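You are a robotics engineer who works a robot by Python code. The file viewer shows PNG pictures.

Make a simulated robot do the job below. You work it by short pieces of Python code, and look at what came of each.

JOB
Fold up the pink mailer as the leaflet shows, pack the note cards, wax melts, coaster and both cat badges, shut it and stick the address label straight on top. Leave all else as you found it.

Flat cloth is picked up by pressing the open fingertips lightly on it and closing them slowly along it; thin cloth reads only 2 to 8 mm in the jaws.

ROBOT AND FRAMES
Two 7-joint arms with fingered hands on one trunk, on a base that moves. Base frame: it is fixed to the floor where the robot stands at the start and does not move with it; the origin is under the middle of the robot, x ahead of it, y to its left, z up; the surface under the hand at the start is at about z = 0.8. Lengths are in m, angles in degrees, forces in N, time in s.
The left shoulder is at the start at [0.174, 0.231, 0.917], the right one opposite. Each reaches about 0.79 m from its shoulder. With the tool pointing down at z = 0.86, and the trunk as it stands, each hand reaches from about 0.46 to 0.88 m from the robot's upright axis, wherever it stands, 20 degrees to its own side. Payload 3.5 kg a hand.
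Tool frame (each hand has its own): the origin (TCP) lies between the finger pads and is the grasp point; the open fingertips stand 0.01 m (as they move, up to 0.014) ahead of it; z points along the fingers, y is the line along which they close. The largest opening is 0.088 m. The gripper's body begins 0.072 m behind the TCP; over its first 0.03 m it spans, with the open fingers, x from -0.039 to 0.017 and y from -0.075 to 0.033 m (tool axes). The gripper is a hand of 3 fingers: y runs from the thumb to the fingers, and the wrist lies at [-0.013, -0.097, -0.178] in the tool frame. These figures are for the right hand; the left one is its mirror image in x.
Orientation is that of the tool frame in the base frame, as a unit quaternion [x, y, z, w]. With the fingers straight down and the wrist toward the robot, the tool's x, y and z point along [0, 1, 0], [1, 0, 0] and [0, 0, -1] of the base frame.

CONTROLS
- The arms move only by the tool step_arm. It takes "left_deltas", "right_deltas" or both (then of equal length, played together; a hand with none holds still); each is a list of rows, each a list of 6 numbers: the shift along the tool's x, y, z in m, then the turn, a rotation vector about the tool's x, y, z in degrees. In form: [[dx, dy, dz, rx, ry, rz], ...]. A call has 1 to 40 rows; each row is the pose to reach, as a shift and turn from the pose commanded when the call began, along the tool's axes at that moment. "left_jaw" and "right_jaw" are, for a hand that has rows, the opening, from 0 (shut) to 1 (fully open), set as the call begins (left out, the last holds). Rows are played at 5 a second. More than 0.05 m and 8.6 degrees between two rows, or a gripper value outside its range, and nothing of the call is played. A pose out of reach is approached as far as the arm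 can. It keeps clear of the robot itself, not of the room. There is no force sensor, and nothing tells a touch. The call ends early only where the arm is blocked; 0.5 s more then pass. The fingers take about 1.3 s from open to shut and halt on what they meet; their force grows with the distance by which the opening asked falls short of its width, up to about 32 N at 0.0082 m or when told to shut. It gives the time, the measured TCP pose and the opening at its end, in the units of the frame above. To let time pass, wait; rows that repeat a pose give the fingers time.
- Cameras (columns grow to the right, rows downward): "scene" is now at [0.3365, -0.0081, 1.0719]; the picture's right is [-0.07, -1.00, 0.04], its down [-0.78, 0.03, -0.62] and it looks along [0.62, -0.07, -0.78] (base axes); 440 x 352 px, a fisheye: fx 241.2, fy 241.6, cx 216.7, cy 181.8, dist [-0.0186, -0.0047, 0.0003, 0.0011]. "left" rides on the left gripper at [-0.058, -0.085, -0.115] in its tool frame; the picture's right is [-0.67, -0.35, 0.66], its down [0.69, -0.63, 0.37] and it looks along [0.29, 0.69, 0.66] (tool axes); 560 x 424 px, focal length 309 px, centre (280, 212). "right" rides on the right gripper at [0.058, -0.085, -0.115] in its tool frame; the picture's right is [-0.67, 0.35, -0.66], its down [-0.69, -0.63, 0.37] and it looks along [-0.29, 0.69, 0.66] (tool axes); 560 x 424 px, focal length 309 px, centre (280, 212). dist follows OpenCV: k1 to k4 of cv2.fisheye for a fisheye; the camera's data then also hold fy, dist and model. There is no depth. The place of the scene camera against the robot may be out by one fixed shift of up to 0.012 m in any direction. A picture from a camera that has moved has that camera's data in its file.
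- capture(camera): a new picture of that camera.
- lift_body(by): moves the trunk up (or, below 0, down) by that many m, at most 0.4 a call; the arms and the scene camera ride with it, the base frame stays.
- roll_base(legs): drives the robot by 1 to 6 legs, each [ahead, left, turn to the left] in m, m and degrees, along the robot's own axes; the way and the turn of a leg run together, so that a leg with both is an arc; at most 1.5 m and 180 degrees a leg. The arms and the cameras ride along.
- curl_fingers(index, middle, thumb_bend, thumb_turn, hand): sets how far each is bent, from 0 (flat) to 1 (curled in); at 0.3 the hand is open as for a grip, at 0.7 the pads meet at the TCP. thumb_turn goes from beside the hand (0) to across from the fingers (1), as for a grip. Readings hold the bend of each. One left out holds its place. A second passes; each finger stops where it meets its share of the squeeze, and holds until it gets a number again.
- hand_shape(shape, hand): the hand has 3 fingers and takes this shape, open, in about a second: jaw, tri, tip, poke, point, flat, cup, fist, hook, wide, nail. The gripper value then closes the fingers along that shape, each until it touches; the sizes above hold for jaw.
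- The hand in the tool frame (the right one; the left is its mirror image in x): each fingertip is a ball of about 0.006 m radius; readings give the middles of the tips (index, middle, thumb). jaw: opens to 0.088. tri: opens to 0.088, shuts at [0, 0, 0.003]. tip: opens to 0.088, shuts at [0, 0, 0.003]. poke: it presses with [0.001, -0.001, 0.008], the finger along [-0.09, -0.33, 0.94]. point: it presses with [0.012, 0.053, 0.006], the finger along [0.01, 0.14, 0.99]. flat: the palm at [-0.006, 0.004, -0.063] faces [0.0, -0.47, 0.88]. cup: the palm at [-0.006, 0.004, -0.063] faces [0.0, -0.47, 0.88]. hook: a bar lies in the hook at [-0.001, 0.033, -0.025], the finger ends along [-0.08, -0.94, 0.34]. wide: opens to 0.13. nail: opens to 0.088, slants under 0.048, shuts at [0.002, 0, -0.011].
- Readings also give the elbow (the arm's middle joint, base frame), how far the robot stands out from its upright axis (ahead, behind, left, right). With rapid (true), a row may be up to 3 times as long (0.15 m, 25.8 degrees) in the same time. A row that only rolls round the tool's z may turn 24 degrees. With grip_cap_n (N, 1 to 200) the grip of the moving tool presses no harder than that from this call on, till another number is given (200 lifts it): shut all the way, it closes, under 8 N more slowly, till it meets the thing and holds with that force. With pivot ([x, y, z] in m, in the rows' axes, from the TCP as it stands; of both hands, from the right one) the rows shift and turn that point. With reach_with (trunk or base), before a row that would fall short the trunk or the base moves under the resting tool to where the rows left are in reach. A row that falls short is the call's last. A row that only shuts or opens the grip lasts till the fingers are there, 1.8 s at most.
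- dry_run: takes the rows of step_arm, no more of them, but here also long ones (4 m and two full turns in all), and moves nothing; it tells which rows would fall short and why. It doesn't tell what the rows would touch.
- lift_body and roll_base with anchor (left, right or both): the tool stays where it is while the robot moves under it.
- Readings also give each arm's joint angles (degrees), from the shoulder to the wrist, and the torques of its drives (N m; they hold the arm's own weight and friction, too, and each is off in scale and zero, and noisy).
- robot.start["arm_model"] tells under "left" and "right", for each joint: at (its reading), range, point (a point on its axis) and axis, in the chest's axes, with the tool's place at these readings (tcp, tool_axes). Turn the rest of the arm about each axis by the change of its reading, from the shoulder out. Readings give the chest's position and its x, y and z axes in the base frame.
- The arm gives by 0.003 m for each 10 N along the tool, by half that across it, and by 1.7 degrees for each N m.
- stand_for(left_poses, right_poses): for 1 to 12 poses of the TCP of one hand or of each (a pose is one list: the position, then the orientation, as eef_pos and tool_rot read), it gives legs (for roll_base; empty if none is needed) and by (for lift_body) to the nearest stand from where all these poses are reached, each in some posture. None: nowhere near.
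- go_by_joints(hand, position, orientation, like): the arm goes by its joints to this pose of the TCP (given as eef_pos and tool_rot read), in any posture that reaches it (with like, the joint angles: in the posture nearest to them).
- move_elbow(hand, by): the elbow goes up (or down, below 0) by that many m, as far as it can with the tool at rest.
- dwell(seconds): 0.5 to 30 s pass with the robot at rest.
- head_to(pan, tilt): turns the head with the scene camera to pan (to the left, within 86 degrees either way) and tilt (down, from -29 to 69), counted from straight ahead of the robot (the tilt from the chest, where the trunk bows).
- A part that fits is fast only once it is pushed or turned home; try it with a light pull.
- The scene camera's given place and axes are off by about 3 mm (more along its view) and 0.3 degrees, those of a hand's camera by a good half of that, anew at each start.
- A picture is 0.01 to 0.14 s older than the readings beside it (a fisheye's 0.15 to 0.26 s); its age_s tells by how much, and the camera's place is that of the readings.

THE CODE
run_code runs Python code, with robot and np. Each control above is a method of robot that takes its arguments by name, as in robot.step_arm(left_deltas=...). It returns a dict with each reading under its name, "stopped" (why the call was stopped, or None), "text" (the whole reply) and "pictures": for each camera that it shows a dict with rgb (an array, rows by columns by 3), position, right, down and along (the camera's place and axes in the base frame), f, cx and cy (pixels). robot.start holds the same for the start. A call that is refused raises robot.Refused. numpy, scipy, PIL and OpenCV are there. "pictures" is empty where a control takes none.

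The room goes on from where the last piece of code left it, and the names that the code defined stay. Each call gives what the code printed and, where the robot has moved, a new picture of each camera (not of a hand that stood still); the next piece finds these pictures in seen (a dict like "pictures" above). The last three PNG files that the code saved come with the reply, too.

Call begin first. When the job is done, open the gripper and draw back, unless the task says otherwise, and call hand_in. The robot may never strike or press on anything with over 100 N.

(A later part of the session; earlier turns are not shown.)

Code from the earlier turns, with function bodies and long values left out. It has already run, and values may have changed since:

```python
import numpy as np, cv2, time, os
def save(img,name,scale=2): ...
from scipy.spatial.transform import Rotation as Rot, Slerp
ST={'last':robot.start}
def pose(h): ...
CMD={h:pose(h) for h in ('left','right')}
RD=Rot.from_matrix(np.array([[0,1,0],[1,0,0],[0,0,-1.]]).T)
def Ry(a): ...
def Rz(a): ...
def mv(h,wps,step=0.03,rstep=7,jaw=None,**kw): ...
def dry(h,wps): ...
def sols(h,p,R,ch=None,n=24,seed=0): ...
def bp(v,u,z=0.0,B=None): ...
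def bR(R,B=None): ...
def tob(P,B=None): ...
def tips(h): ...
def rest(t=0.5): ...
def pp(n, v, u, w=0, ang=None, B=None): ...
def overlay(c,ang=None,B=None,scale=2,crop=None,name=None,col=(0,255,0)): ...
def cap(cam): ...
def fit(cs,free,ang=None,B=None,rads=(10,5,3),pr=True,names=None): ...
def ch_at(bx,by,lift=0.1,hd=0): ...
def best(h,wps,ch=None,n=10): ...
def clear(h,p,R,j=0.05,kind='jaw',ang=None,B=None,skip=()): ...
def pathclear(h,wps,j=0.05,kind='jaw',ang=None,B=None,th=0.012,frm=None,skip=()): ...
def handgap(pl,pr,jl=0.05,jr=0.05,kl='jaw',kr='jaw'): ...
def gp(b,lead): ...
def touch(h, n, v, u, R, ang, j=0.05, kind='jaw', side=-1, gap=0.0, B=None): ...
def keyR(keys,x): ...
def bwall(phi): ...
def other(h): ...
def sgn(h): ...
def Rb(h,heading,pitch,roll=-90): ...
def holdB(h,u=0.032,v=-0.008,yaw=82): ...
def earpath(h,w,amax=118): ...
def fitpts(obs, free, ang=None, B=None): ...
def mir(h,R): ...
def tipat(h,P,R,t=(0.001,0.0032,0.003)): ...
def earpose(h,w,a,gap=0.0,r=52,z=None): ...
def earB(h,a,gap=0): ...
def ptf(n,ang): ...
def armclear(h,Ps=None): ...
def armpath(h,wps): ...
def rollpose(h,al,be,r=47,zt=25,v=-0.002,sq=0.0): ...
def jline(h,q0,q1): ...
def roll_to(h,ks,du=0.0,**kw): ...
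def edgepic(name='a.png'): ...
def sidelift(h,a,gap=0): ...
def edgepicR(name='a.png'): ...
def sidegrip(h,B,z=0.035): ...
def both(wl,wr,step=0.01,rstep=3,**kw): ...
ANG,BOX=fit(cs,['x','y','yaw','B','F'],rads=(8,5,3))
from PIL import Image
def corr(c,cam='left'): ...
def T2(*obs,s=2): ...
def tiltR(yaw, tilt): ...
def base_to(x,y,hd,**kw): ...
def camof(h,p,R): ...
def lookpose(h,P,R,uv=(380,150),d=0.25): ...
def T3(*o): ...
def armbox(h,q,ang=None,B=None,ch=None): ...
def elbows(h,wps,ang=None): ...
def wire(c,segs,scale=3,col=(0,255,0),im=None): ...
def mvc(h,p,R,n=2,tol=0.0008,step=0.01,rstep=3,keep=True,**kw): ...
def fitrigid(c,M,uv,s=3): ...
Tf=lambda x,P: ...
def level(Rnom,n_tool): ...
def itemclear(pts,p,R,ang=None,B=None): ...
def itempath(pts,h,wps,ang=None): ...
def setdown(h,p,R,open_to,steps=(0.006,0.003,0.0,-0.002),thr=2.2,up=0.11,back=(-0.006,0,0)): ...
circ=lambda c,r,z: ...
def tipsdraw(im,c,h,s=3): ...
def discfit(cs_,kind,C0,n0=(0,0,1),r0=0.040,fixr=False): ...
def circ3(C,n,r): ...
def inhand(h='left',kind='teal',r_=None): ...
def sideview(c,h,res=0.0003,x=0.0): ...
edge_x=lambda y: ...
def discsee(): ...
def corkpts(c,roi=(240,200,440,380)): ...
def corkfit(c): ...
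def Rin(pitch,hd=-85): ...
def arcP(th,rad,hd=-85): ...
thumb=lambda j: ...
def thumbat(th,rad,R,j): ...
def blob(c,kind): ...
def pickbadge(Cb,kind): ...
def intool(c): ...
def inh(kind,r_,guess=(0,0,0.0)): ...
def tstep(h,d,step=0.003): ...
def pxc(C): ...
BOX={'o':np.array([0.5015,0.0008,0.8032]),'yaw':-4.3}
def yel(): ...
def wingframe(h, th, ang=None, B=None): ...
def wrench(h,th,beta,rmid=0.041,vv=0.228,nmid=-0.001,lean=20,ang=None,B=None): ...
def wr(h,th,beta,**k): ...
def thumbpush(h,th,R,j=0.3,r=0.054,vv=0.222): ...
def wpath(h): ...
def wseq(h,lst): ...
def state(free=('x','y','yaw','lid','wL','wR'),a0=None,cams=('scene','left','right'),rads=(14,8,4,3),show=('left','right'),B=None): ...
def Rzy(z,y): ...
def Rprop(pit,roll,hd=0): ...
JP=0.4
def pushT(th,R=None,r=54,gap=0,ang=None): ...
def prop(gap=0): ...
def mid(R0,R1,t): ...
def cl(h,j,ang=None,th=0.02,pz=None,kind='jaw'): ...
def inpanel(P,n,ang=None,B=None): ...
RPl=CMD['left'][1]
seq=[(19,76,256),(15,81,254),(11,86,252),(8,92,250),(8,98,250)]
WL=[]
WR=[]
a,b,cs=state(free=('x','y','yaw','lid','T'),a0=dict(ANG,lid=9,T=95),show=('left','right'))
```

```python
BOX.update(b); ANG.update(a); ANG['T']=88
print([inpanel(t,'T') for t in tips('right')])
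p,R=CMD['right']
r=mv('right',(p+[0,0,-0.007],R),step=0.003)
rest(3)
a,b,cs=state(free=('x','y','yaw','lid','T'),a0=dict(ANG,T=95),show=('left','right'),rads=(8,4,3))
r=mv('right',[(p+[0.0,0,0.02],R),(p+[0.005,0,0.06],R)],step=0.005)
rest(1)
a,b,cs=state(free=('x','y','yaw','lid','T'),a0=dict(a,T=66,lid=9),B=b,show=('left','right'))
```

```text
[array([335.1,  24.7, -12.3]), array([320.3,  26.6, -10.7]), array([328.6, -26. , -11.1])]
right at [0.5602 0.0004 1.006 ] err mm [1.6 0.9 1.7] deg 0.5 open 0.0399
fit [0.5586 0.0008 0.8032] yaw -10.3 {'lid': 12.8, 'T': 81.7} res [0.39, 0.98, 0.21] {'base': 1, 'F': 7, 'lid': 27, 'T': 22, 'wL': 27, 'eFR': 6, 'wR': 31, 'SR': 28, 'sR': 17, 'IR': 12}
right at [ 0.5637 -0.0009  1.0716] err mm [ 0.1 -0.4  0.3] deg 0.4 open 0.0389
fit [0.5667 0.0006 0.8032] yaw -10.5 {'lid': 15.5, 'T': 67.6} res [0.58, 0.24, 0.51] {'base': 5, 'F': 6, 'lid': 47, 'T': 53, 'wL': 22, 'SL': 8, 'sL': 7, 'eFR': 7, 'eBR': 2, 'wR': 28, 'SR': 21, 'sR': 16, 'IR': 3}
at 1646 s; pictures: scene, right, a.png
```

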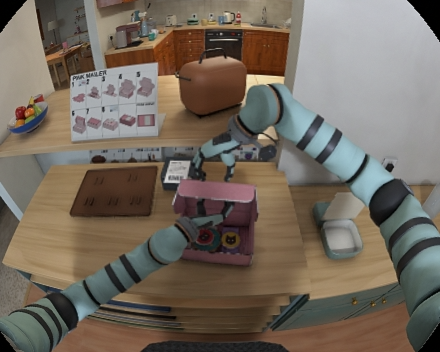

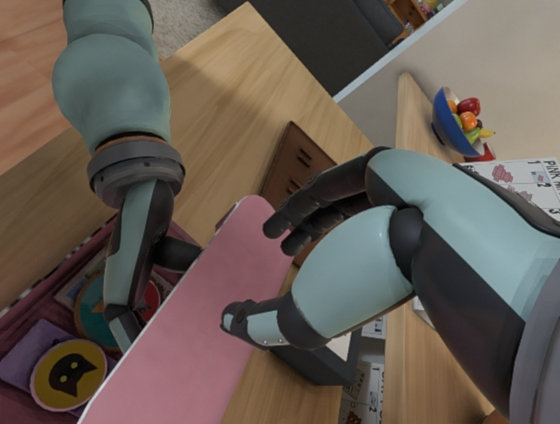

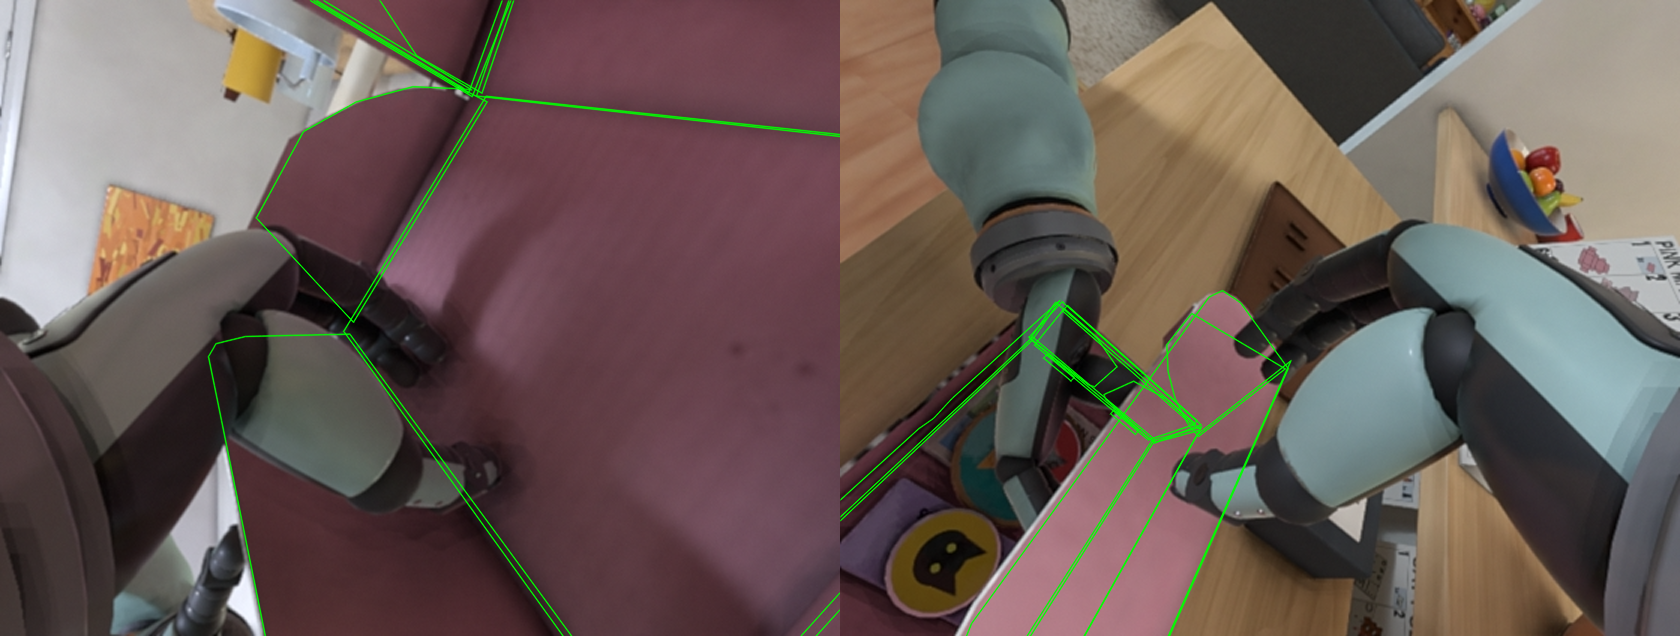

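```python
BOX.update(b); ANG.update(a)
p,R=CMD['left']
WL=[(p+[-0.05,0.008,0.002],R),(p+[-0.10,0.03,0.012],R),(p+[-0.12,0.10,0.02],R)]
pathclear('left',WL,JP,th=0.03); print(dry('left',WL).split('\n')[0])
r=mv('left',WL,step=0.012)
p,R=CMD['right']; r=mv('right',(p+[-0.04,-0.10,0.03],R),step=0.02)
rest(1)
a,b,cs=state(free=('x','y','yaw','lid','T','wL','wR'),a0=ANG,show=('left','right'))
```

```text
left n=20 thumbtip/lid:14@0 thumbtip/T:15@0 indextip/lid:15@0 middletip/lid:16@0 camera/SL:16@0 camera/F:16@0 camera/sL:17@0 middletip/T:17@0 camera/IL:18@0 camera/eFL:19@0 thumb/T:22@0 middle/T:24@0 index/lid:27@0 middle/lid:28@0 indextip/T:30@0
every row is in reach
left at [0.483  0.0945 0.9991] err mm [ 1.1  1.  -2.3] deg 0.3 open 0.0352
right at [ 0.5251 -0.1016  1.1009] err mm [ 1.5 -1.1 -0.4] deg 0.4 open 0.0389
fit [0.5585 0.0017 0.8032] yaw -10.8 {'lid': 12.2, 'T': 72.6, 'wL': 79.1, 'wR': 80.9} res [0.45, 1.44, 0.44] {'base': 2, 'F': 21, 'lid': 54, 'T': 72, 'eFL': 8, 'wL': 25, 'SL': 39, 'sL': 31, 'IL': 5, 'eFR': 15, 'eBR': 5, 'wR': 52, 'SR': 56, 'sR': 34, 'IR': 21, 'B': 8}
at 1652 s; pictures: scene, right, left, a.png
```

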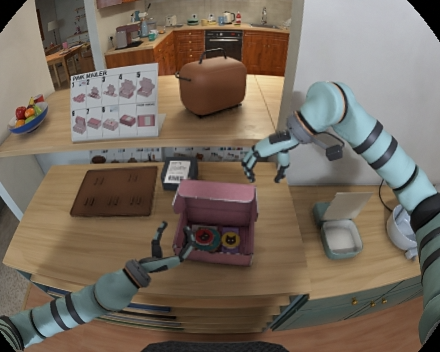

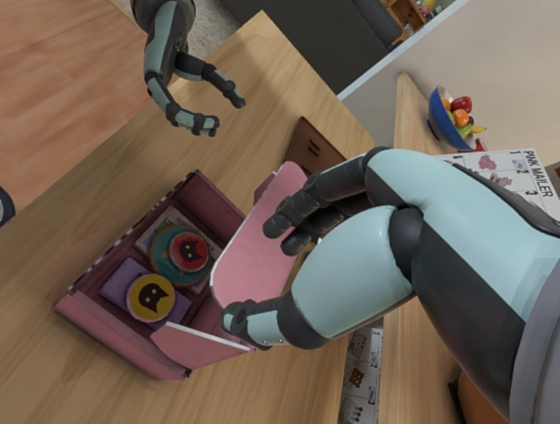

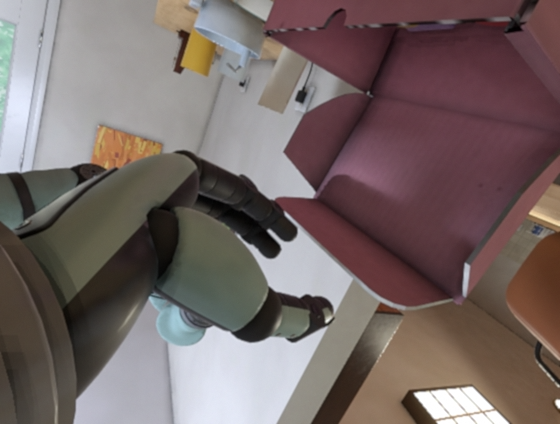

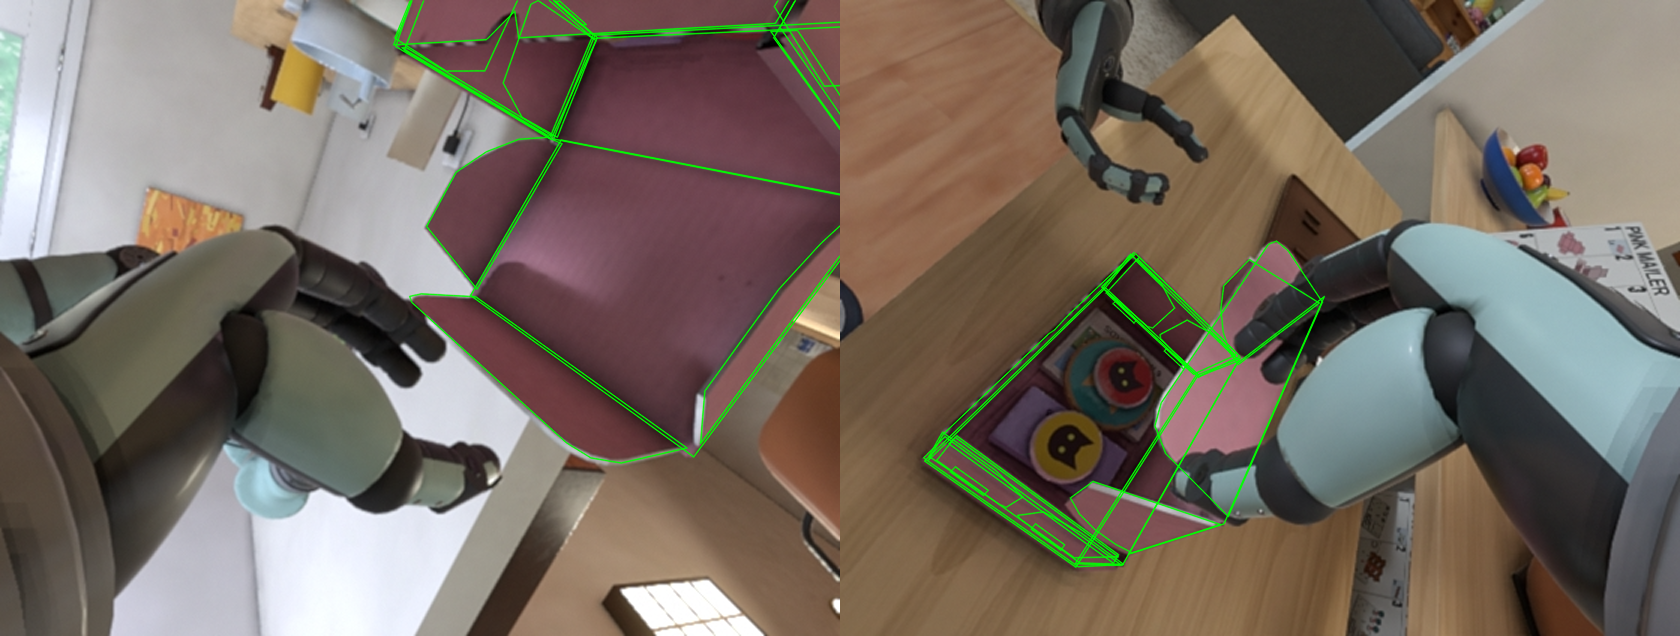

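```python
BOX.update(b); ANG.update(a)
JB=0.85
def Rback(side=22,back=12,yaw=0):
    s,k=np.radians(side),np.radians(back)
    R=Rzy([0,0,-1],[0,-1,0]); V=Rz(BOX['yaw'])
    return Rz(yaw)*Rot.from_rotvec(V.apply([0,1,0])*k)*Rot.from_rotvec(V.apply([1,0,0])*(-s))*R
for side,back in((22,12),(22,20),(30,12)):
  for yaw in(-6,0,6):
    R=Rback(side,back,yaw); p=touch('left','B',69+36,18,R,ANG,j=JB,side=-1)
    print(side,back,yaw,np.round(p,3),'z',np.round(Rz(-BOX['yaw']).apply(R.apply([0,0,1])),2),end=' '); cl('left',JB,ANG,0.02,(p,R))
R=Rback(22,15,0); p=touch('left','B',69+36,18,R,ANG,j=JB,side=-1)
for nm,ch in(('now',None),('0.2',ch_at(0.066,0.032,0.2,-4)),('0.1',ch_at(0.066,0.032,0.1,-4))):
    print(nm,[(np.round(q),round(mg)) for q,mg,el in sols('left',p,R,ch,n=16)[:3]])
```

```text
22 12 -6 [0.647 0.003 0.837] z [-0.23 -0.35 -0.91] left indextip/B:-0 index/B:1 index/lid:2 thumbtip/B:9 indextip/lid:10 thumb/B:11 thumbtip/table:12 thumb/lid:13 middletip/B:14 palm/lid:15 middle/B:15 middle/lid:17 thumbtip/base:17 wrist/printer:18
22 12 0 [0.643 0.004 0.837] z [-0.19 -0.37 -0.91] left indextip/B:0 thumbtip/B:1 index/B:2 index/lid:2 thumb/B:2 thumb/lid:4 palm/lid:9 palm/wL:9 flange/lid:10 flange/wL:10 indextip/lid:10 thumbtip/base:12 thumbtip/table:13 middletip/B:14 middle/B:15 middle/lid:17
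22 12 6 [0.646 0.003 0.837] z [-0.15 -0.39 -0.91] left thumbtip/B:-0 thumb/B:1 thumb/lid:3 palm/lid:4 palm/wL:4 flange/lid:4 flange/wL:4 indextip/B:8 index/B:9 index/lid:9 thumbtip/base:12 thumbtip/table:12 indextip/lid:15 camera/wL:16 camera/lid:18
22 20 -6 [0.645 0.004 0.837] z [-0.35 -0.34 -0.87] left indextip/B:-0 index/B:3 thumbtip/B:5 index/lid:5 wrist/printer:8 thumb/B:9 indextip/lid:11 flange/printer:12 thumbtip/table:13 middletip/B:13 thumbtip/base:15 thumb/lid:16 middle/B:17 middle/lid:20
22 20 0 [0.644 0.004 0.837] z [-0.32 -0.37 -0.87] left thumbtip/B:0 indextip/B:4 thumb/B:4 index/B:7 index/lid:9 thumb/lid:11 thumbtip/base:13 indextip/lid:13 thumbtip/table:13 wrist/printer:13 middletip/B:17 flange/printer:19
22 20 6 [0.648 0.003 0.836] z [-0.28 -0.41 -0.87] left thumbtip/B:-0 thumb/B:4 thumb/lid:10 indextip/B:12 thumbtip/base:12 thumbtip/table:13 index/B:16 index/lid:17 palm/lid:17 palm/wL:17 wrist/printer:18 flange/lid:18 flange/wL:18 indextip/lid:19
30 12 -6 [0.646 0.003 0.837] z [-0.23 -0.48 -0.85] left indextip/B:0 wrist/printer:1 index/B:2 index/lid:2 indextip/lid:6 thumbtip/B:7 thumbtip/table:7 thumb/B:9 thumb/lid:12 thumbtip/base:12 middletip/B:14 palm/lid:15 middle/B:15 flange/printer:15 middle/lid:16 palm/wL:18 middletip/lid:18
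30 12 0 [0.643 0.004 0.837] z [-0.18 -0.5  -0.85] left thumbtip/B:-0 indextip/B:1 thumb/B:2 index/B:2 index/lid:3 thumb/lid:3 palm/lid:6 indextip/lid:6 palm/wL:6 thumbtip/base:7 thumbtip/table:7 flange/lid:11 flange/wL:11 wrist/printer:11 middletip/B:15 middle/B:16 middle/lid:17 thumb/wL:17 middletip/lid:18 flange/B:20
30 12 6 [0.646 0.003 0.837] z [-0.13 -0.52 -0.85] left thumbtip/B:-0 thumb/B:1 palm/lid:1 palm/wL:1 thumb/lid:1 flange/lid:7 flange/wL:7 thumbtip/base:7 thumbtip/table:7 indextip/B:9 index/B:10 index/lid:10 indextip/lid:12 thumb/wL:15 flange/B:16 flange/SL:16 flange/eBL:18 flange/sL:19 palm/B:20 palm/SL:20
now []
0.2 []
0.1 [(array([ 94.,  42., -79.,  62., -49.,  75.,  89.]), 60), (array([  71.,   17.,  -10.,   61.,  125., -117.,  -13.]), 39), (array([ 115.,   37., -126.,   61., -138.,  -73.,  -76.]), 21)]
at 1652 s; pictures: none, as the robot has not moved
```

```python
def Rhook(tilt=20): return Rot.from_rotvec(Rz(BOX['yaw']).apply([0,1,0])*np.radians(-tilt))*Rz(-4)*Rzy([0,0,-1],[0,1,0])
RH=Rhook(18); print(np.round(Rz(-BOX['yaw']).apply(RH.apply([0,0,1])),2))
JH=0.8
pH=bp(-0.050,0,0.056)
cl('right',JH,ANG,0.04,(pH,RH))
B2={'o':np.array([0.495,0.002,0.8032]),'yaw':-4.0}
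pH2=bp(-0.058,0,0.056,B2); RH2=Rz(B2['yaw']-BOX['yaw'])*RH
c=clear('right',pH2,RH2,JH,'jaw',ANG,B2); print(' '.join('%s/%s:%.0f'%(k[0],k[1],v*1000) for k,v in sorted(c.items(),key=lambda kv:kv[1]) if v<0.02))
up=-RH.apply([0,0,1])
WR=[(np.array([0.46,-0.06,1.08]),RH),(pH+up*0.12,RH),(pH+up*0.04,RH),(pH,RH)]
pathclear('right',WR,JH,th=0.04); print(dry('right',WR+[(pH2,RH2)]))
pl,Rl=CMD['left']
WL=[(np.array([0.52,0.24,1.01]),Rl),(np.array([0.54,0.28,1.01]),mid(Rl,Rback(22,15),0.5)),(np.array([0.56,0.26,0.97]),Rback(22,15))]
pathclear('left',WL,JP,th=0.05); print(dry('left',WL)); elbows('left',WL)
```

```text
[ 0.31  0.   -0.95]
right thumb/F:7 index/F:7 thumbtip/F:11 indextip/F:13 middle/F:23 middletip/F:26 wrist/T:36
thumb/F:-0 index/F:1 thumbtip/F:3 indextip/F:5 middle/F:15 middletip/F:18
right n=34 thumb/F:7@33 index/F:7@33 thumbtip/F:8@31 indextip/F:9@31 middle/F:22@32 middletip/F:22@31 wrist/T:36@33
every row is in reach
right fingertips at the last pose, as now bent (base frame): [[0.437, 0.033, 0.856], [0.452, 0.032, 0.86], [0.435, -0.018, 0.856]]
left n=48 
every row is in reach
left fingertips at the last pose, as now bent (base frame): [[0.553, 0.24, 0.978], [0.567, 0.237, 0.974], [0.561, 0.282, 0.96]]
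left elbow zmin 1.018 end [0.38 0.37 1.38] margin 1 err 0.392 [ 114.   51. -146.   85. -111.  -85.  171.] ('table', 153) ('F', 184)
at 1652 s; pictures: scene
```

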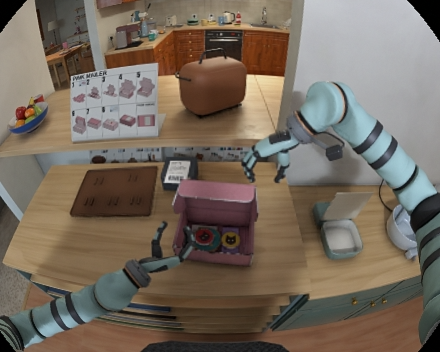

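```python
r=mv('left',WL[:2],step=0.02,rstep=4,jaw=JB); print(ST['last']['left_joint angles'])
if not r['bad']: r=mv('right',WR[:2],step=0.02,rstep=4,jaw=JH)
if not r['bad']: r=mv('right',WR[2:],step=0.01)
rest()
a,b,cs=state(free=('x','y','yaw'),a0=ANG,show=('scene','right'),rads=(6,3))
print([np.round(tob(t,b)*1000) for t in tips('right')])
```

```text
left at [0.541  0.2828 1.0124] err mm [1.  2.8 2.4] deg 0.4 open 0.0762
[108.4, 83.0, -145.4, 109.2, -129.2, -37.2, 172.1]
right at [0.4751 0.0169 0.975 ] err mm [ 2.1 -1.1  1.7] deg 0.5 open 0.0734
right at [0.5095 0.0133 0.8579] err mm [ 0.1  2.2 -1.3] deg 0.5 open 0.0734
fit [0.5587 0.0027 0.8032] yaw -9.7 {} res [0.35, 0.94, 0.7] {'base': 5, 'F': 24, 'lid': 40, 'T': 32, 'eFL': 19, 'wL': 24, 'SL': 31, 'sL': 14, 'IL': 3, 'eFR': 14, 'wR': 32, 'SR': 20, 'sR': 7, 'B': 1, 'IR': 6}
[array([-51.,  43.,  50.]), array([-37.,  42.,  54.]), array([-53., -40.,  52.])]
at 1664 s; pictures: scene, right, left, a.png
```

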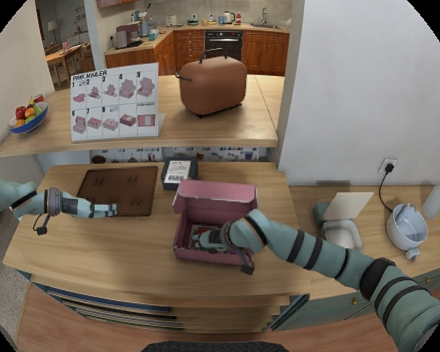

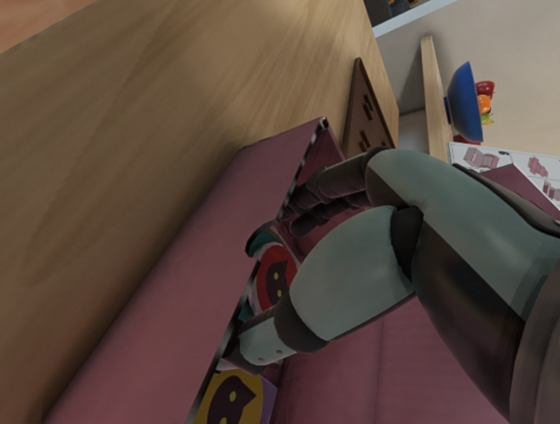

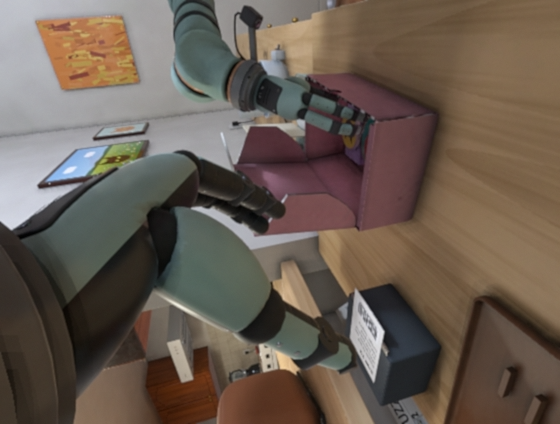

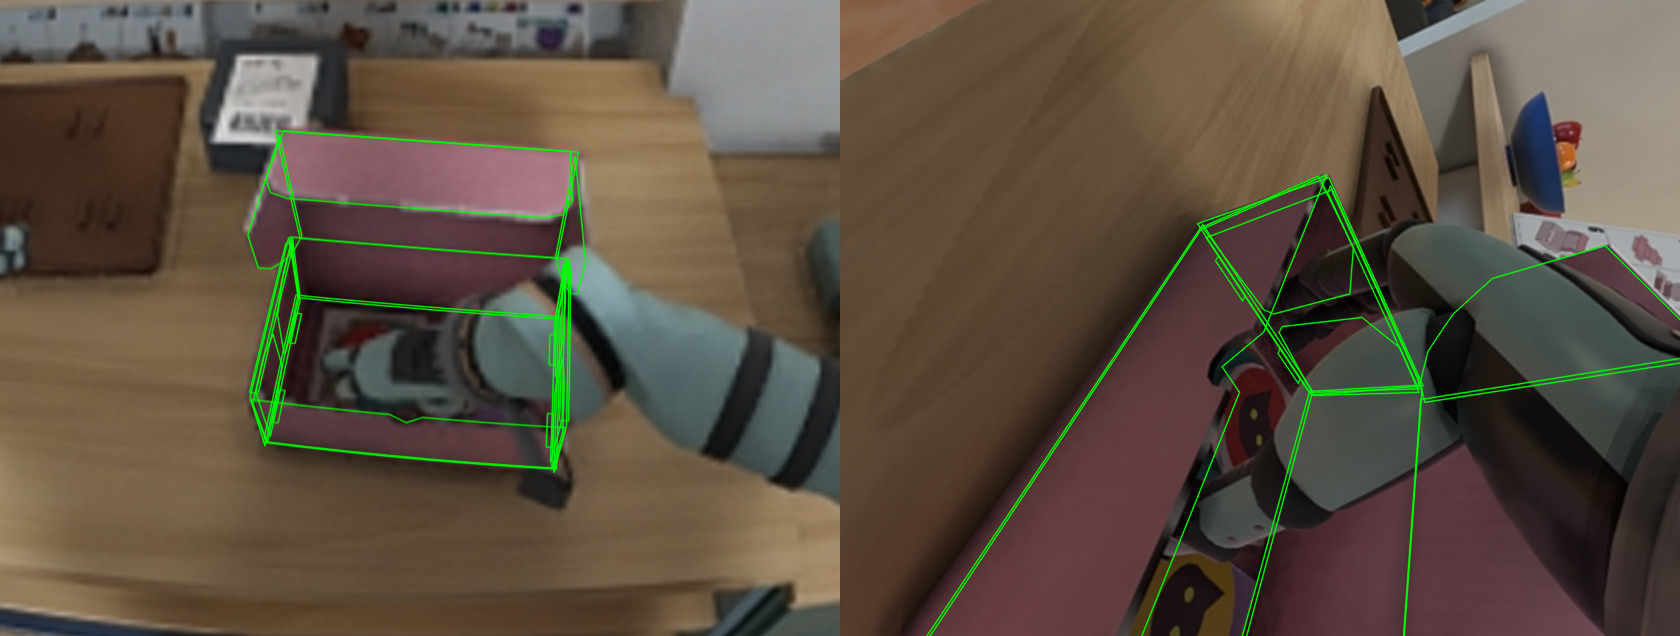

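```python
r=mv('right',(pH2,RH2),step=0.005,rstep=1)
rest()
r=mv('right',[(pH2+[0.006,0,0],RH2),(pH2+[0.006,0,0]+up*0.05,RH2),(pH2+[0,-0.03,0.16],RH2)],step=0.012)
rest()
a,b,cs=state(free=('x','y','yaw','lid','T','F','B'),a0=ANG,B=B2,show=('left','right'))
```

```text
right at [0.4399 0.0067 0.862 ] err mm [2.8 0.7 2.8] deg 0.6 open 0.0724
right at [ 0.4372 -0.0214  1.0201] err mm [0.1 2.6 0.9] deg 0.6 open 0.0727
fit [0.4941 0.0033 0.8032] yaw -5.1 {'lid': 15.4, 'T': 69.3, 'F': 87.3, 'B': 82.8} res [0.41, 1.54, 0.59] {'F': 18, 'lid': 65, 'T': 74, 'eFL': 16, 'eBL': 2, 'wL': 26, 'SL': 54, 'sL': 34, 'IL': 1, 'eFR': 8, 'wR': 21, 'SR': 39, 'sR': 33, 'base': 17, 'B': 1, 'eBR': 1, 'IR': 18}
at 1672 s; pictures: scene, right, a.png
```

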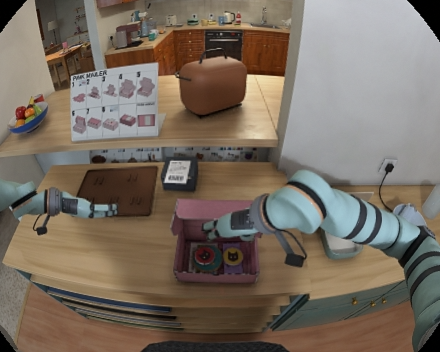

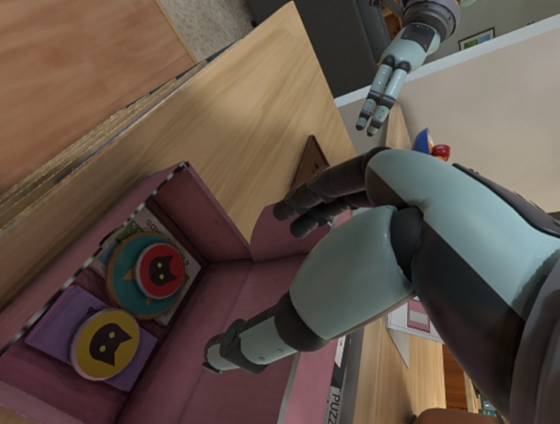

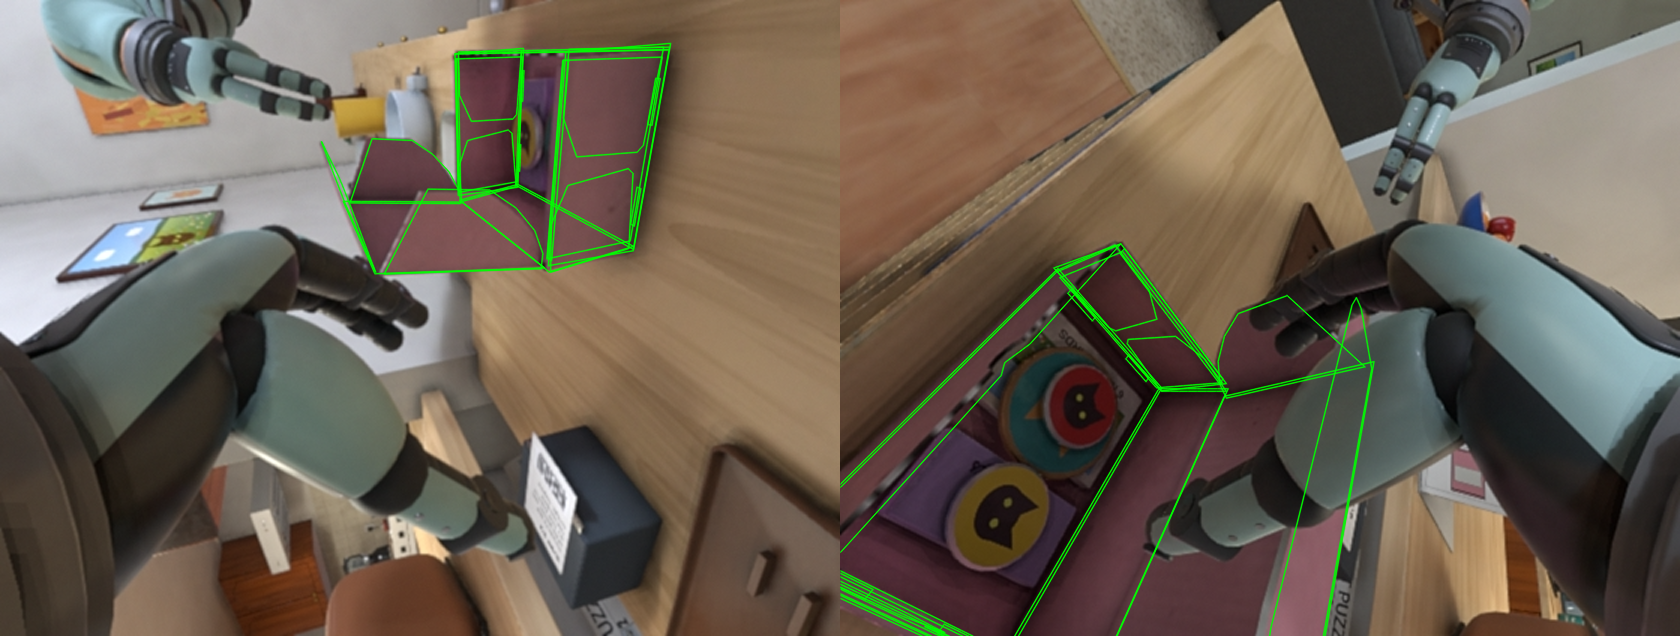

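```python
cR=cs[2]; cL=cs[1]
a['B']=86; a['lid']=12.2
a,b=fit(cs,['x','y','yaw','lid','T'],ang=a,B=b,rads=(6,3))
Image.fromarray(np.hstack([overlay(cR,a,b,scale=4,crop=(0,150,280,400)),cv2.resize(cL['rgb'][20:200,280:460],(860,1000),interpolation=cv2.INTER_CUBIC)])).save('a.png')
save(cR['rgb'][150:400,0:280],'b.png',4)
```

```text
fit [0.4944 0.0031 0.8032] yaw -5.1 {'lid': 10.9, 'T': 70.7} res [0.46, 1.59, 0.66] {'F': 22, 'lid': 61, 'T': 71, 'eFL': 19, 'wL': 27, 'SL': 54, 'sL': 34, 'eFR': 8, 'wR': 24, 'SR': 41, 'sR': 33, 'base': 21, 'IR': 17}
at 1672 s; pictures: a.png, b.png
```

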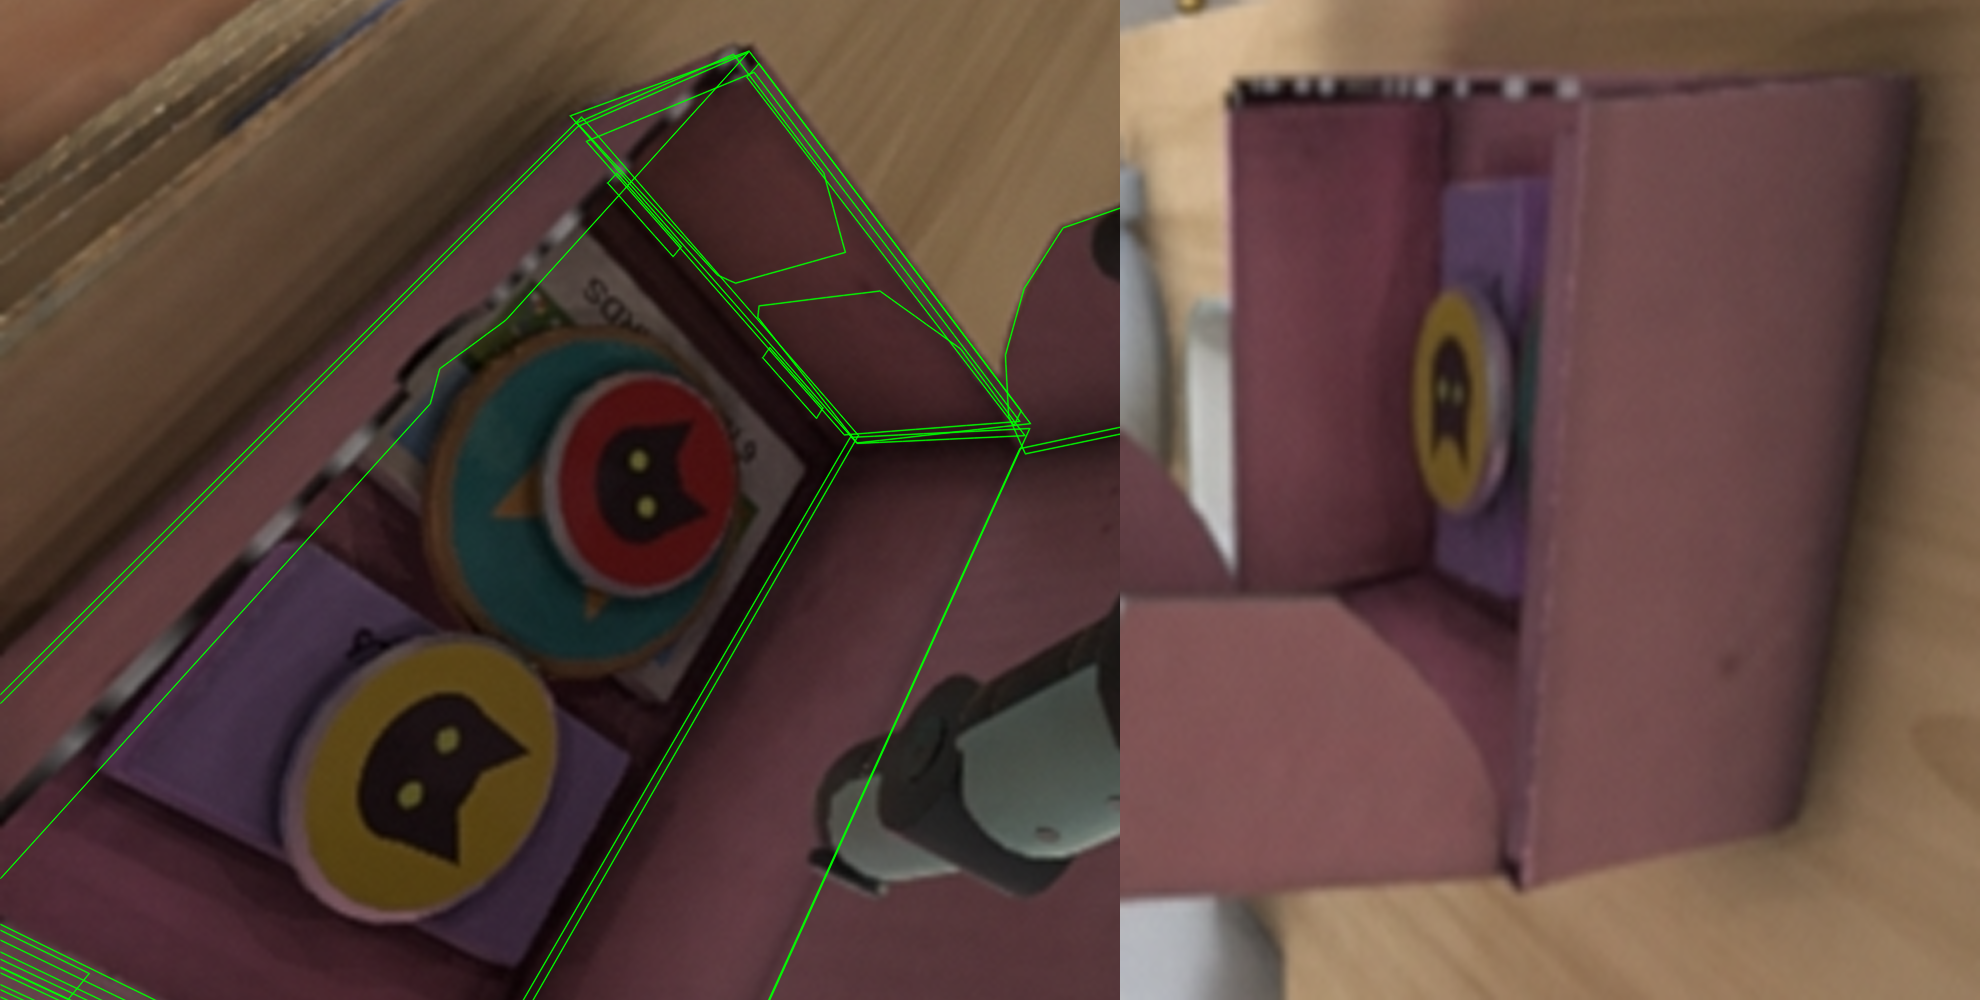

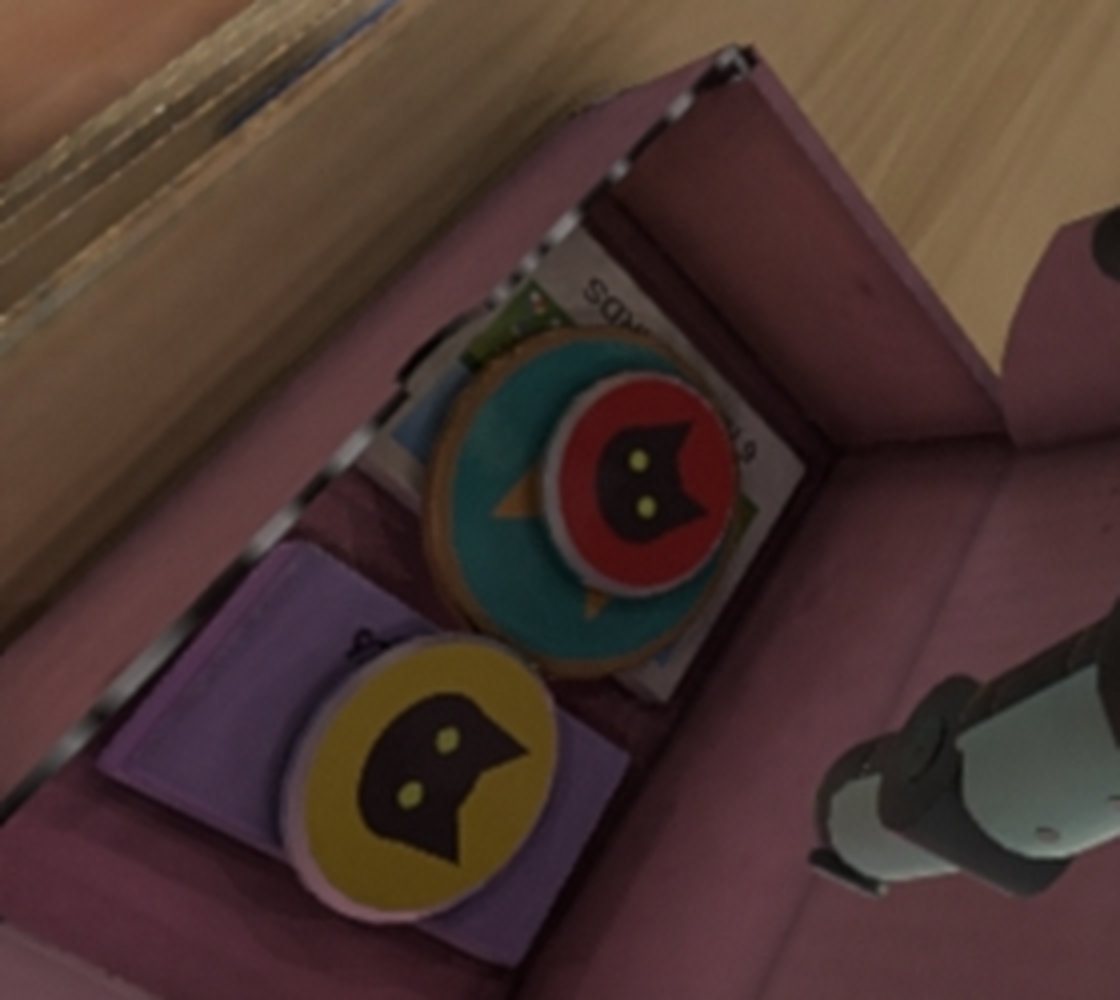

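```python
a_,b_=fit([cR],['x','y','yaw'],ang=a,B=b,rads=(12,6,3))
a_,b_=fit([cL],['x','y','yaw'],ang=a,B=b,rads=(12,6,3))
a_,b_=fit([cs[0]],['x','y','yaw'],ang=a,B=b,rads=(6,3))
BOX.update(b); ANG.update(a); ANG['F']=86.5
JC=0.75
def Rcup(tilt,yaw=0): # tilt>0: wrist toward the robot
    return Rot.from_rotvec(Rz(BOX['yaw']).apply([0,1,0])*np.radians(-tilt))*bR(Rz(yaw)*RD)
def cup(l,th,r=46,u=0,j=None,gf=0.0,gt=0.0,tmin=-20,tilt=None,ang=None,yaw=0):
    j=JC if j is None else j; an=dict(ang or ANG,lid=l,T=th)
    Rn,_=ptf('T',an); nT=-Rz(BOX['yaw']).apply(Rn[:,2]); Pth=pp('T',277+r,u,-3,an)+nT*(0.006+gt)
    Rn,_=ptf('lid',an); nL=-Rz(BOX['yaw']).apply(Rn[:,2]); PL_=pp('lid',200,0,-3,an)
    ty=0.006+0.044*j
    def f(t):
        R=Rcup(t,yaw); p=Pth-R.apply([0,-ty,0.002]); return p,R,(p+R.apply([-0.002,ty,0.003])-PL_)@nL-0.006-gf
    if tilt is None:
        lo,hi=-70,70
        for i in range(30):
            m=(lo+hi)/2
            if f(m)[2]>0: hi=m
            else: lo=m
        tilt=max(m,tmin)
    p,R,g=f(tilt); return p,R,tilt,g,an
for l,th in((11,72),(13,90),(30,92),(45,95),(55,98),(62,102),(66,102),(72,100)):
    p,R,t,g,an=cup(l,th); tip=tob(pp('T',345,0,-3,an))*1000; top=tob(pp('F',-143,0,0,an))*1000
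    print(l,th,np.round(p,3),'tilt %.0f gap %.0f'%(t,g*1000),'tip-top',np.round((tip-top)[[0,2]],1),'fingers',inpanel(p+R.apply([0,0.039,0.003]),'lid',an),end=' '); cl('right',JC,an,0.012,(p,R))
```

```text
fit [0.4935 0.0041 0.8032] yaw -5.5 {} res [0.29] {'base': 2, 'F': 3, 'lid': 7, 'T': 9, 'eFL': 5, 'wL': 8, 'SL': 27, 'sL': 18}
fit [ 0.4942 -0.0053  0.8032] yaw -4.6 {} res [0.62] {'base': 20, 'F': 7, 'B': 2, 'lid': 17, 'T': 23, 'eFL': 6, 'eBL': 1, 'SL': 6, 'eFR': 2, 'wR': 19, 'SR': 23, 'sR': 18, 'IR': 17}
fit [0.4953 0.0027 0.8032] yaw -5.9 {} res [0.4] {'base': 2, 'F': 10, 'lid': 33, 'T': 36, 'eFL': 8, 'eBL': 1, 'wL': 19, 'SL': 23, 'sL': 16, 'IL': 2, 'eFR': 4, 'wR': 5, 'SR': 18, 'sR': 15}
11 72 [ 0.545 -0.001  1.013] tilt -20 gap 20 tip-top [ 63.2 147.3] fingers [262.   -0.  -29.1] right thumbtip/T:-0
13 90 [ 0.538 -0.001  0.997] tilt -20 gap 14 tip-top [ 57.6 123.1] fingers [245.8   0.  -23.2] right thumbtip/T:0
30 92 [0.503 0.002 0.97 ] tilt -20 gap 0 tip-top [26.2 89.6] fingers [226.3  -0.   -9. ] right thumbtip/T:-0 middletip/lid:0 indextip/lid:0 thumb/T:9
45 95 [0.482 0.004 0.947] tilt -4 gap 0 tip-top [ 9.2 52.9] fingers [224.1   0.   -9. ] right thumbtip/T:0 indextip/lid:0 middletip/lid:0 thumb/T:8
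55 98 [0.472 0.005 0.93 ] tilt 6 gap 0 tip-top [ 4.9 26.3] fingers [221.8   0.   -9. ] right thumbtip/T:-0 indextip/lid:0 middletip/lid:0 thumb/T:8
62 102 [0.469 0.005 0.916] tilt 13 gap 0 tip-top [7. 7.] fingers [218.5  -0.   -9. ] right thumbtip/T:-0 indextip/lid:0 middletip/lid:0 thumb/T:6
66 102 [0.466 0.006 0.909] tilt 17 gap 0 tip-top [ 6.7 -2.7] fingers [218.5  -0.   -9. ] right thumbtip/T:-0 middletip/lid:0 indextip/lid:0 thumb/T:6
72 100 [0.462 0.006 0.899] tilt 23 gap 0 tip-top [  5.3 -16.8] fingers [220.2  -0.   -9. ] right thumbtip/T:0 indextip/lid:0 middletip/lid:0 thumbtip/F:6 thumb/T:7
at 1672 s; pictures: none, as the robot has not moved
```

```python
seqC=((11,72),(13,90),(30,92),(45,95),(55,98),(62,102),(66,102),(72,100))
WC=[cup(l,th)[:2] for l,th in seqC]
def backstop(gap=0,side=22,back=15,yaw=0,u=18,z=36):
    R=Rback(side,back,yaw); return touch('left','B',69+z,u,R,ANG,j=JB,side=-1,gap=gap),R
cl('left',JB,ANG,0.03,backstop())
for nm,ch in(('now',None),('0.2',ch_at(0.066,0.032,0.2,-4)),('0.15',ch_at(0.066,0.032,0.15,-4))):
    print(nm,'L',[(np.round(q),round(mg),np.round(el,2)) for q,mg,el in sols('left',*backstop(),ch,n=16)[:3]])
    print(nm,'R',best('right',WC,ch))
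print([handgap(backstop(),w,JB,JC) for w in WC])
print(ST['last']['left_joint angles'],ST['last']['right_joint angles'])
```

```text
left thumbtip/B:-0 indextip/B:1 thumb/B:3 index/B:3 index/lid:4 thumb/lid:6 indextip/lid:11 thumbtip/base:12 palm/lid:13 palm/wL:13 thumbtip/table:13 flange/lid:14 flange/wL:14 middletip/B:15 middle/B:17 middle/lid:19 middletip/lid:22 camera/lid:24 camera/wL:24 thumb/wL:27 wrist/lid:29 wrist/wL:29
now L []
now R [(np.float64(30.45541890593033), array([ 90.,  31., -83.,  88., 102., -90., 105.]), array([  36.,   20.,  -72.,  112.,   16., -115.,  120.]), 90), (np.float64(4.40874082400606), array([ 105.,   31., -103.,   88., -110.,   70., -119.]), array([ 121.,  -15., -142.,  110., -160.,   82.,  -24.]), 64)]
0.2 L [(array([ 75.,  38., -82.,  65., -44.,  60.,  87.]), 61, array([0.44, 0.34, 1.07])), (array([  49.,   13.,  -13.,   64.,  114., -104.,  -26.]), 36, array([0.37, 0.27, 0.94])), (array([  97.,   33., -126.,   65., -137.,  -59.,  -92.]), 21, array([0.46, 0.29, 1.15]))]
0.2 R [(np.float64(12.766345603389624), array([ 121.,   39.,  -99.,   96., -105.,   81., -122.]), array([ 147.,   -6., -132.,  127., -151.,   79.,  -24.]), 72), (np.float64(5.942561234437505), array([109.,  39., -83.,  96., 117., -96., 111.]), array([  57.,   21.,  -73.,  128.,   57., -155.,  151.]), 89)]
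0.15 L [(array([ 69.,  43., -58.,  80., -73.,  66., 107.]), 64, array([0.44, 0.37, 0.98])), (array([ 85.,  48., -85.,  80., -41.,  53.,  95.]), 62, array([0.46, 0.37, 1.05])), (array([  52.,   19.,  -16.,   79.,  118., -103.,  -14.]), 42, array([0.39, 0.3 , 0.88]))]
0.15 R [(np.float64(9.639897417446406), array([ 129.,   43.,  -94.,   98., -104.,   89., -125.]), array([ 153.,    7., -124.,  134., -149.,   86.,  -36.]), 81)]
[(70, 'palm', 'indextip'), (55, 'palm', 'indextip'), (51, 'palm', 'index'), (59, 'palm', 'index'), (65, 'palm', 'index'), (67, 'palm', 'index'), (70, 'index', 'indextip'), (74, 'index', 'middletip')]
[107.7, 82.7, -145.0, 108.9, -129.0, -37.1, 171.9] [49.4, 43.5, -48.7, 128.3, -146.3, 80.7, 147.9]
at 1672 s; pictures: none, as the robot has not moved
```

```python
def ch_at(bx,by,lift=0.1,hd=0):
    L=[0,0.1,0.2,0.3]; dx=np.interp(lift,L,[0.112,0.061,0.020,-0.012]); z=np.interp(lift,L,[0.915,1.038,1.145,1.2436]); pt=np.interp(lift,L,[27.9,16.6,8.5,3.0])
    return np.array([bx,by,z])+Rz(hd).apply([dx,0,0]),(Rz(hd)*Ry(pt)).as_matrix()
WC=[cup(l,th,tmin=-12)[:2] for l,th in seqC[:-1]]; WC.append((cup(72,100)[0]+[0,0,-0.02],WC[-1][1]))
for bx,by,lf,hd in((0.066,0.032,0.25,-4),(0.066,0.032,0.3,-18),(0.066,0.032,0.25,-14),(0.04,0.032,0.22,-14),(0.066,0.032,0.27,-22),(0.03,0.06,0.2,-20)):
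    ch=ch_at(bx,by,lf,hd)
    print((bx,by,lf,hd),'L',[(np.round(q),round(mg)) for q,mg,el in sols('left',*backstop(),ch,n=10)[:2]])
    print('     R',[(round(o[0]),o[1],o[2]) for o in best('right',WC,ch)[:3]])
```

```text
(0.066, 0.032, 0.25, -4) L [(array([ 68.,  28., -80.,  47., -48.,  68.,  77.]), 45), (array([  50.,    8.,   -8.,   46.,  108., -103.,  -40.]), 31)]
     R [(23, array([103.,  37., -87.,  99., 101., -89., 115.]), array([  40.,   19.,  -67.,  118.,   29., -126.,  120.])), (9, array([ 117.,   35., -104.,   99., -115.,   72., -109.]), array([ 131.,   -8., -138.,  117., -155.,   74.,  -24.]))]
(0.066, 0.032, 0.3, -18) L [(array([ 55.,  41., -79.,  54., -40.,  61.,  72.]), 52), (array([  35.,   15.,    1.,   53.,  106., -101.,  -44.]), 38)]
     R [(33, array([ 93.,  14., -81.,  77.,  93., -87.,  99.]), array([  46.,   10.,  -77.,   99.,   21., -101.,  112.])), (4, array([ 111.,   13., -104.,   77., -110.,   64., -119.]), array([ 118.,  -16., -136.,   98., -160.,   70.,  -36.]))]
(0.066, 0.032, 0.25, -14) L [(array([ 63.,  46., -81.,  66., -40.,  56.,  81.]), 64), (array([  38.,   17.,   -6.,   65.,  111., -102.,  -33.]), 40)]
     R [(30, array([103.,  23., -83.,  87., 101., -90., 106.]), array([  50.,   13.,  -74.,  111.,   32., -118.,  119.])), (9, array([ 118.,   23., -102.,   87., -109.,   69., -117.]), array([ 132.,  -12., -134.,  110., -155.,   70.,  -30.]))]
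(0.04, 0.032, 0.22, -14) L [(array([ 68.,  48., -80.,  65., -41.,  59.,  82.]), 63), (array([  43.,   19.,   -4.,   64.,  114., -105.,  -29.]), 42)]
     R [(30, array([106.,  23., -80.,  82., 104., -93., 103.]), array([  59.,   14.,  -73.,  111.,   41., -121.,  124.])), (12, array([ 121.,   23., -101.,   82., -106.,   72., -124.]), array([ 137.,   -7., -132.,  110., -152.,   67.,  -34.]))]
(0.066, 0.032, 0.27, -22) L [(array([ 43.,  50., -55.,  70., -63.,  60.,  88.]), 68), (array([ 56.,  54., -80.,  71., -34.,  52.,  77.]), 67)]
     R [(31, array([ 99.,  11., -80.,  75.,  97., -89.,  97.]), array([  53.,    8.,  -79.,  102.,   28., -106.,  115.])), (6, array([ 116.,   11., -102.,   75., -106.,   66., -123.]), array([ 127.,  -16., -132.,  101., -158.,   68.,  -37.]))]
(0.03, 0.06, 0.2, -20) L [(array([ 50.,  48., -44.,  74., -77.,  68., 101.]), 70), (array([ 69.,  56., -81.,  74., -36.,  52.,  87.]), 66)]
     R [(31, array([107.,  18., -75.,  75., 105., -96.,  95.]), array([  68.,   16.,  -75.,  112.,   46., -116.,  122.])), (9, array([ 124.,   19., -100.,   75., -101.,   72., -133.]), array([ 140.,   -4., -130.,  110., -155.,   63.,  -37.]))]
at 1672 s; pictures: none, as the robot has not moved
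```

```python
print({k:v for k,v in ST['last'].items() if 'stand' in k})
pl,Rl=CMD['left']; pr_,Rr=CMD['right']
WL=[(np.array([0.54,0.40,1.12]),Rl)]; WR=[(pr_+[0,-0.04,0.08],Rr),(np.array([0.48,-0.24,1.17]),Rr)]
print(dry('left',WL).split('\n')[0]); print(dry('right',WR).split('\n')[0]); pathclear('right',WR,JH,th=0.04)
```

```text
{'stands out': [0.479, 0.259, 0.557, 0.467]}
left hand would fall short: row 1 (row 1: joint 3, 7 at its end (1 is at the shoulder); short by 0.155 m and 1.0 degrees; another posture of the arm reaches the last pose; with reach_with the robot looks for a place from which the rows are in reach)
every row is in reach
right n=29 middletip/T:27@0 middle/T:34@0 thumbtip/T:40@0
at 1672 s; pictures: scene
```

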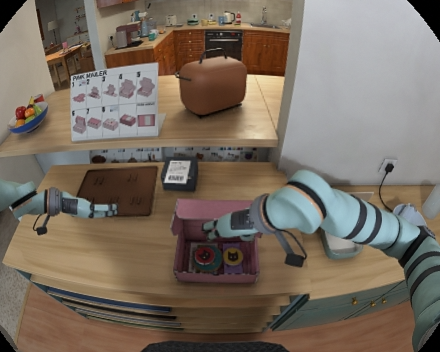

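```python
r=mv('right',WR,step=0.025)
RB=backstop()[1]
for P_ in([0.52,0.40,1.10],[0.50,0.36,1.12]):
  for R_ in(RB,Rz(25)*RB):
    S=sols('left',np.array(P_),R_,None,n=16)
    for q,mg,el in S[:2]:
        print(P_,np.round(q),round(mg),end=' '); jline('left',np.array(ST['last']['left_joint angles']),q)
```

```text
right at [ 0.4818 -0.2399  1.1713] err mm [1.8 0.1 1.3] deg 0.7 open 0.0727
[0.52, 0.4, 1.1] [ 73.  80. -84.  60. -58. 121.  46.] 43 tip range [0.52 0.28 0.99] [0.65 0.5  1.1 ]
[0.52, 0.4, 1.1] [ 47.  70. -29.  59. -98. 138.  52.] 26 tip range [0.52 0.28 1.01] [0.69 0.44 1.1 ]
[0.52, 0.4, 1.1] [ 34.  87. -33.  79. -56.  90.  85.] 60 tip range [0.52 0.28 0.99] [0.64 0.41 1.1 ]
[0.52, 0.4, 1.1] [ 57.  94. -69.  80. -39.  84.  76.] 53 tip range [0.52 0.28 0.98] [0.62 0.45 1.1 ]
[0.5, 0.36, 1.12] [ 70.  86. -75.  75. -54. 109.  61.] 55 tip range [0.5  0.28 0.99] [0.63 0.44 1.12]
[0.5, 0.36, 1.12] [ 102.   83. -124.   75. -149. -105.  -66.] 15 tip range [0.49 0.26 1.01] [0.57 0.36 1.15]
[0.5, 0.36, 1.12] [ 29.  91. -28.  91. -51.  80.  94.] 53 tip range [0.5  0.28 1.  ] [0.62 0.38 1.12]
[0.5, 0.36, 1.12] [ 59.  99. -68.  93. -35.  75.  84.] 48 tip range [0.5  0.28 1.  ] [0.61 0.41 1.12]
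at 1676 s; pictures: scene, right
```

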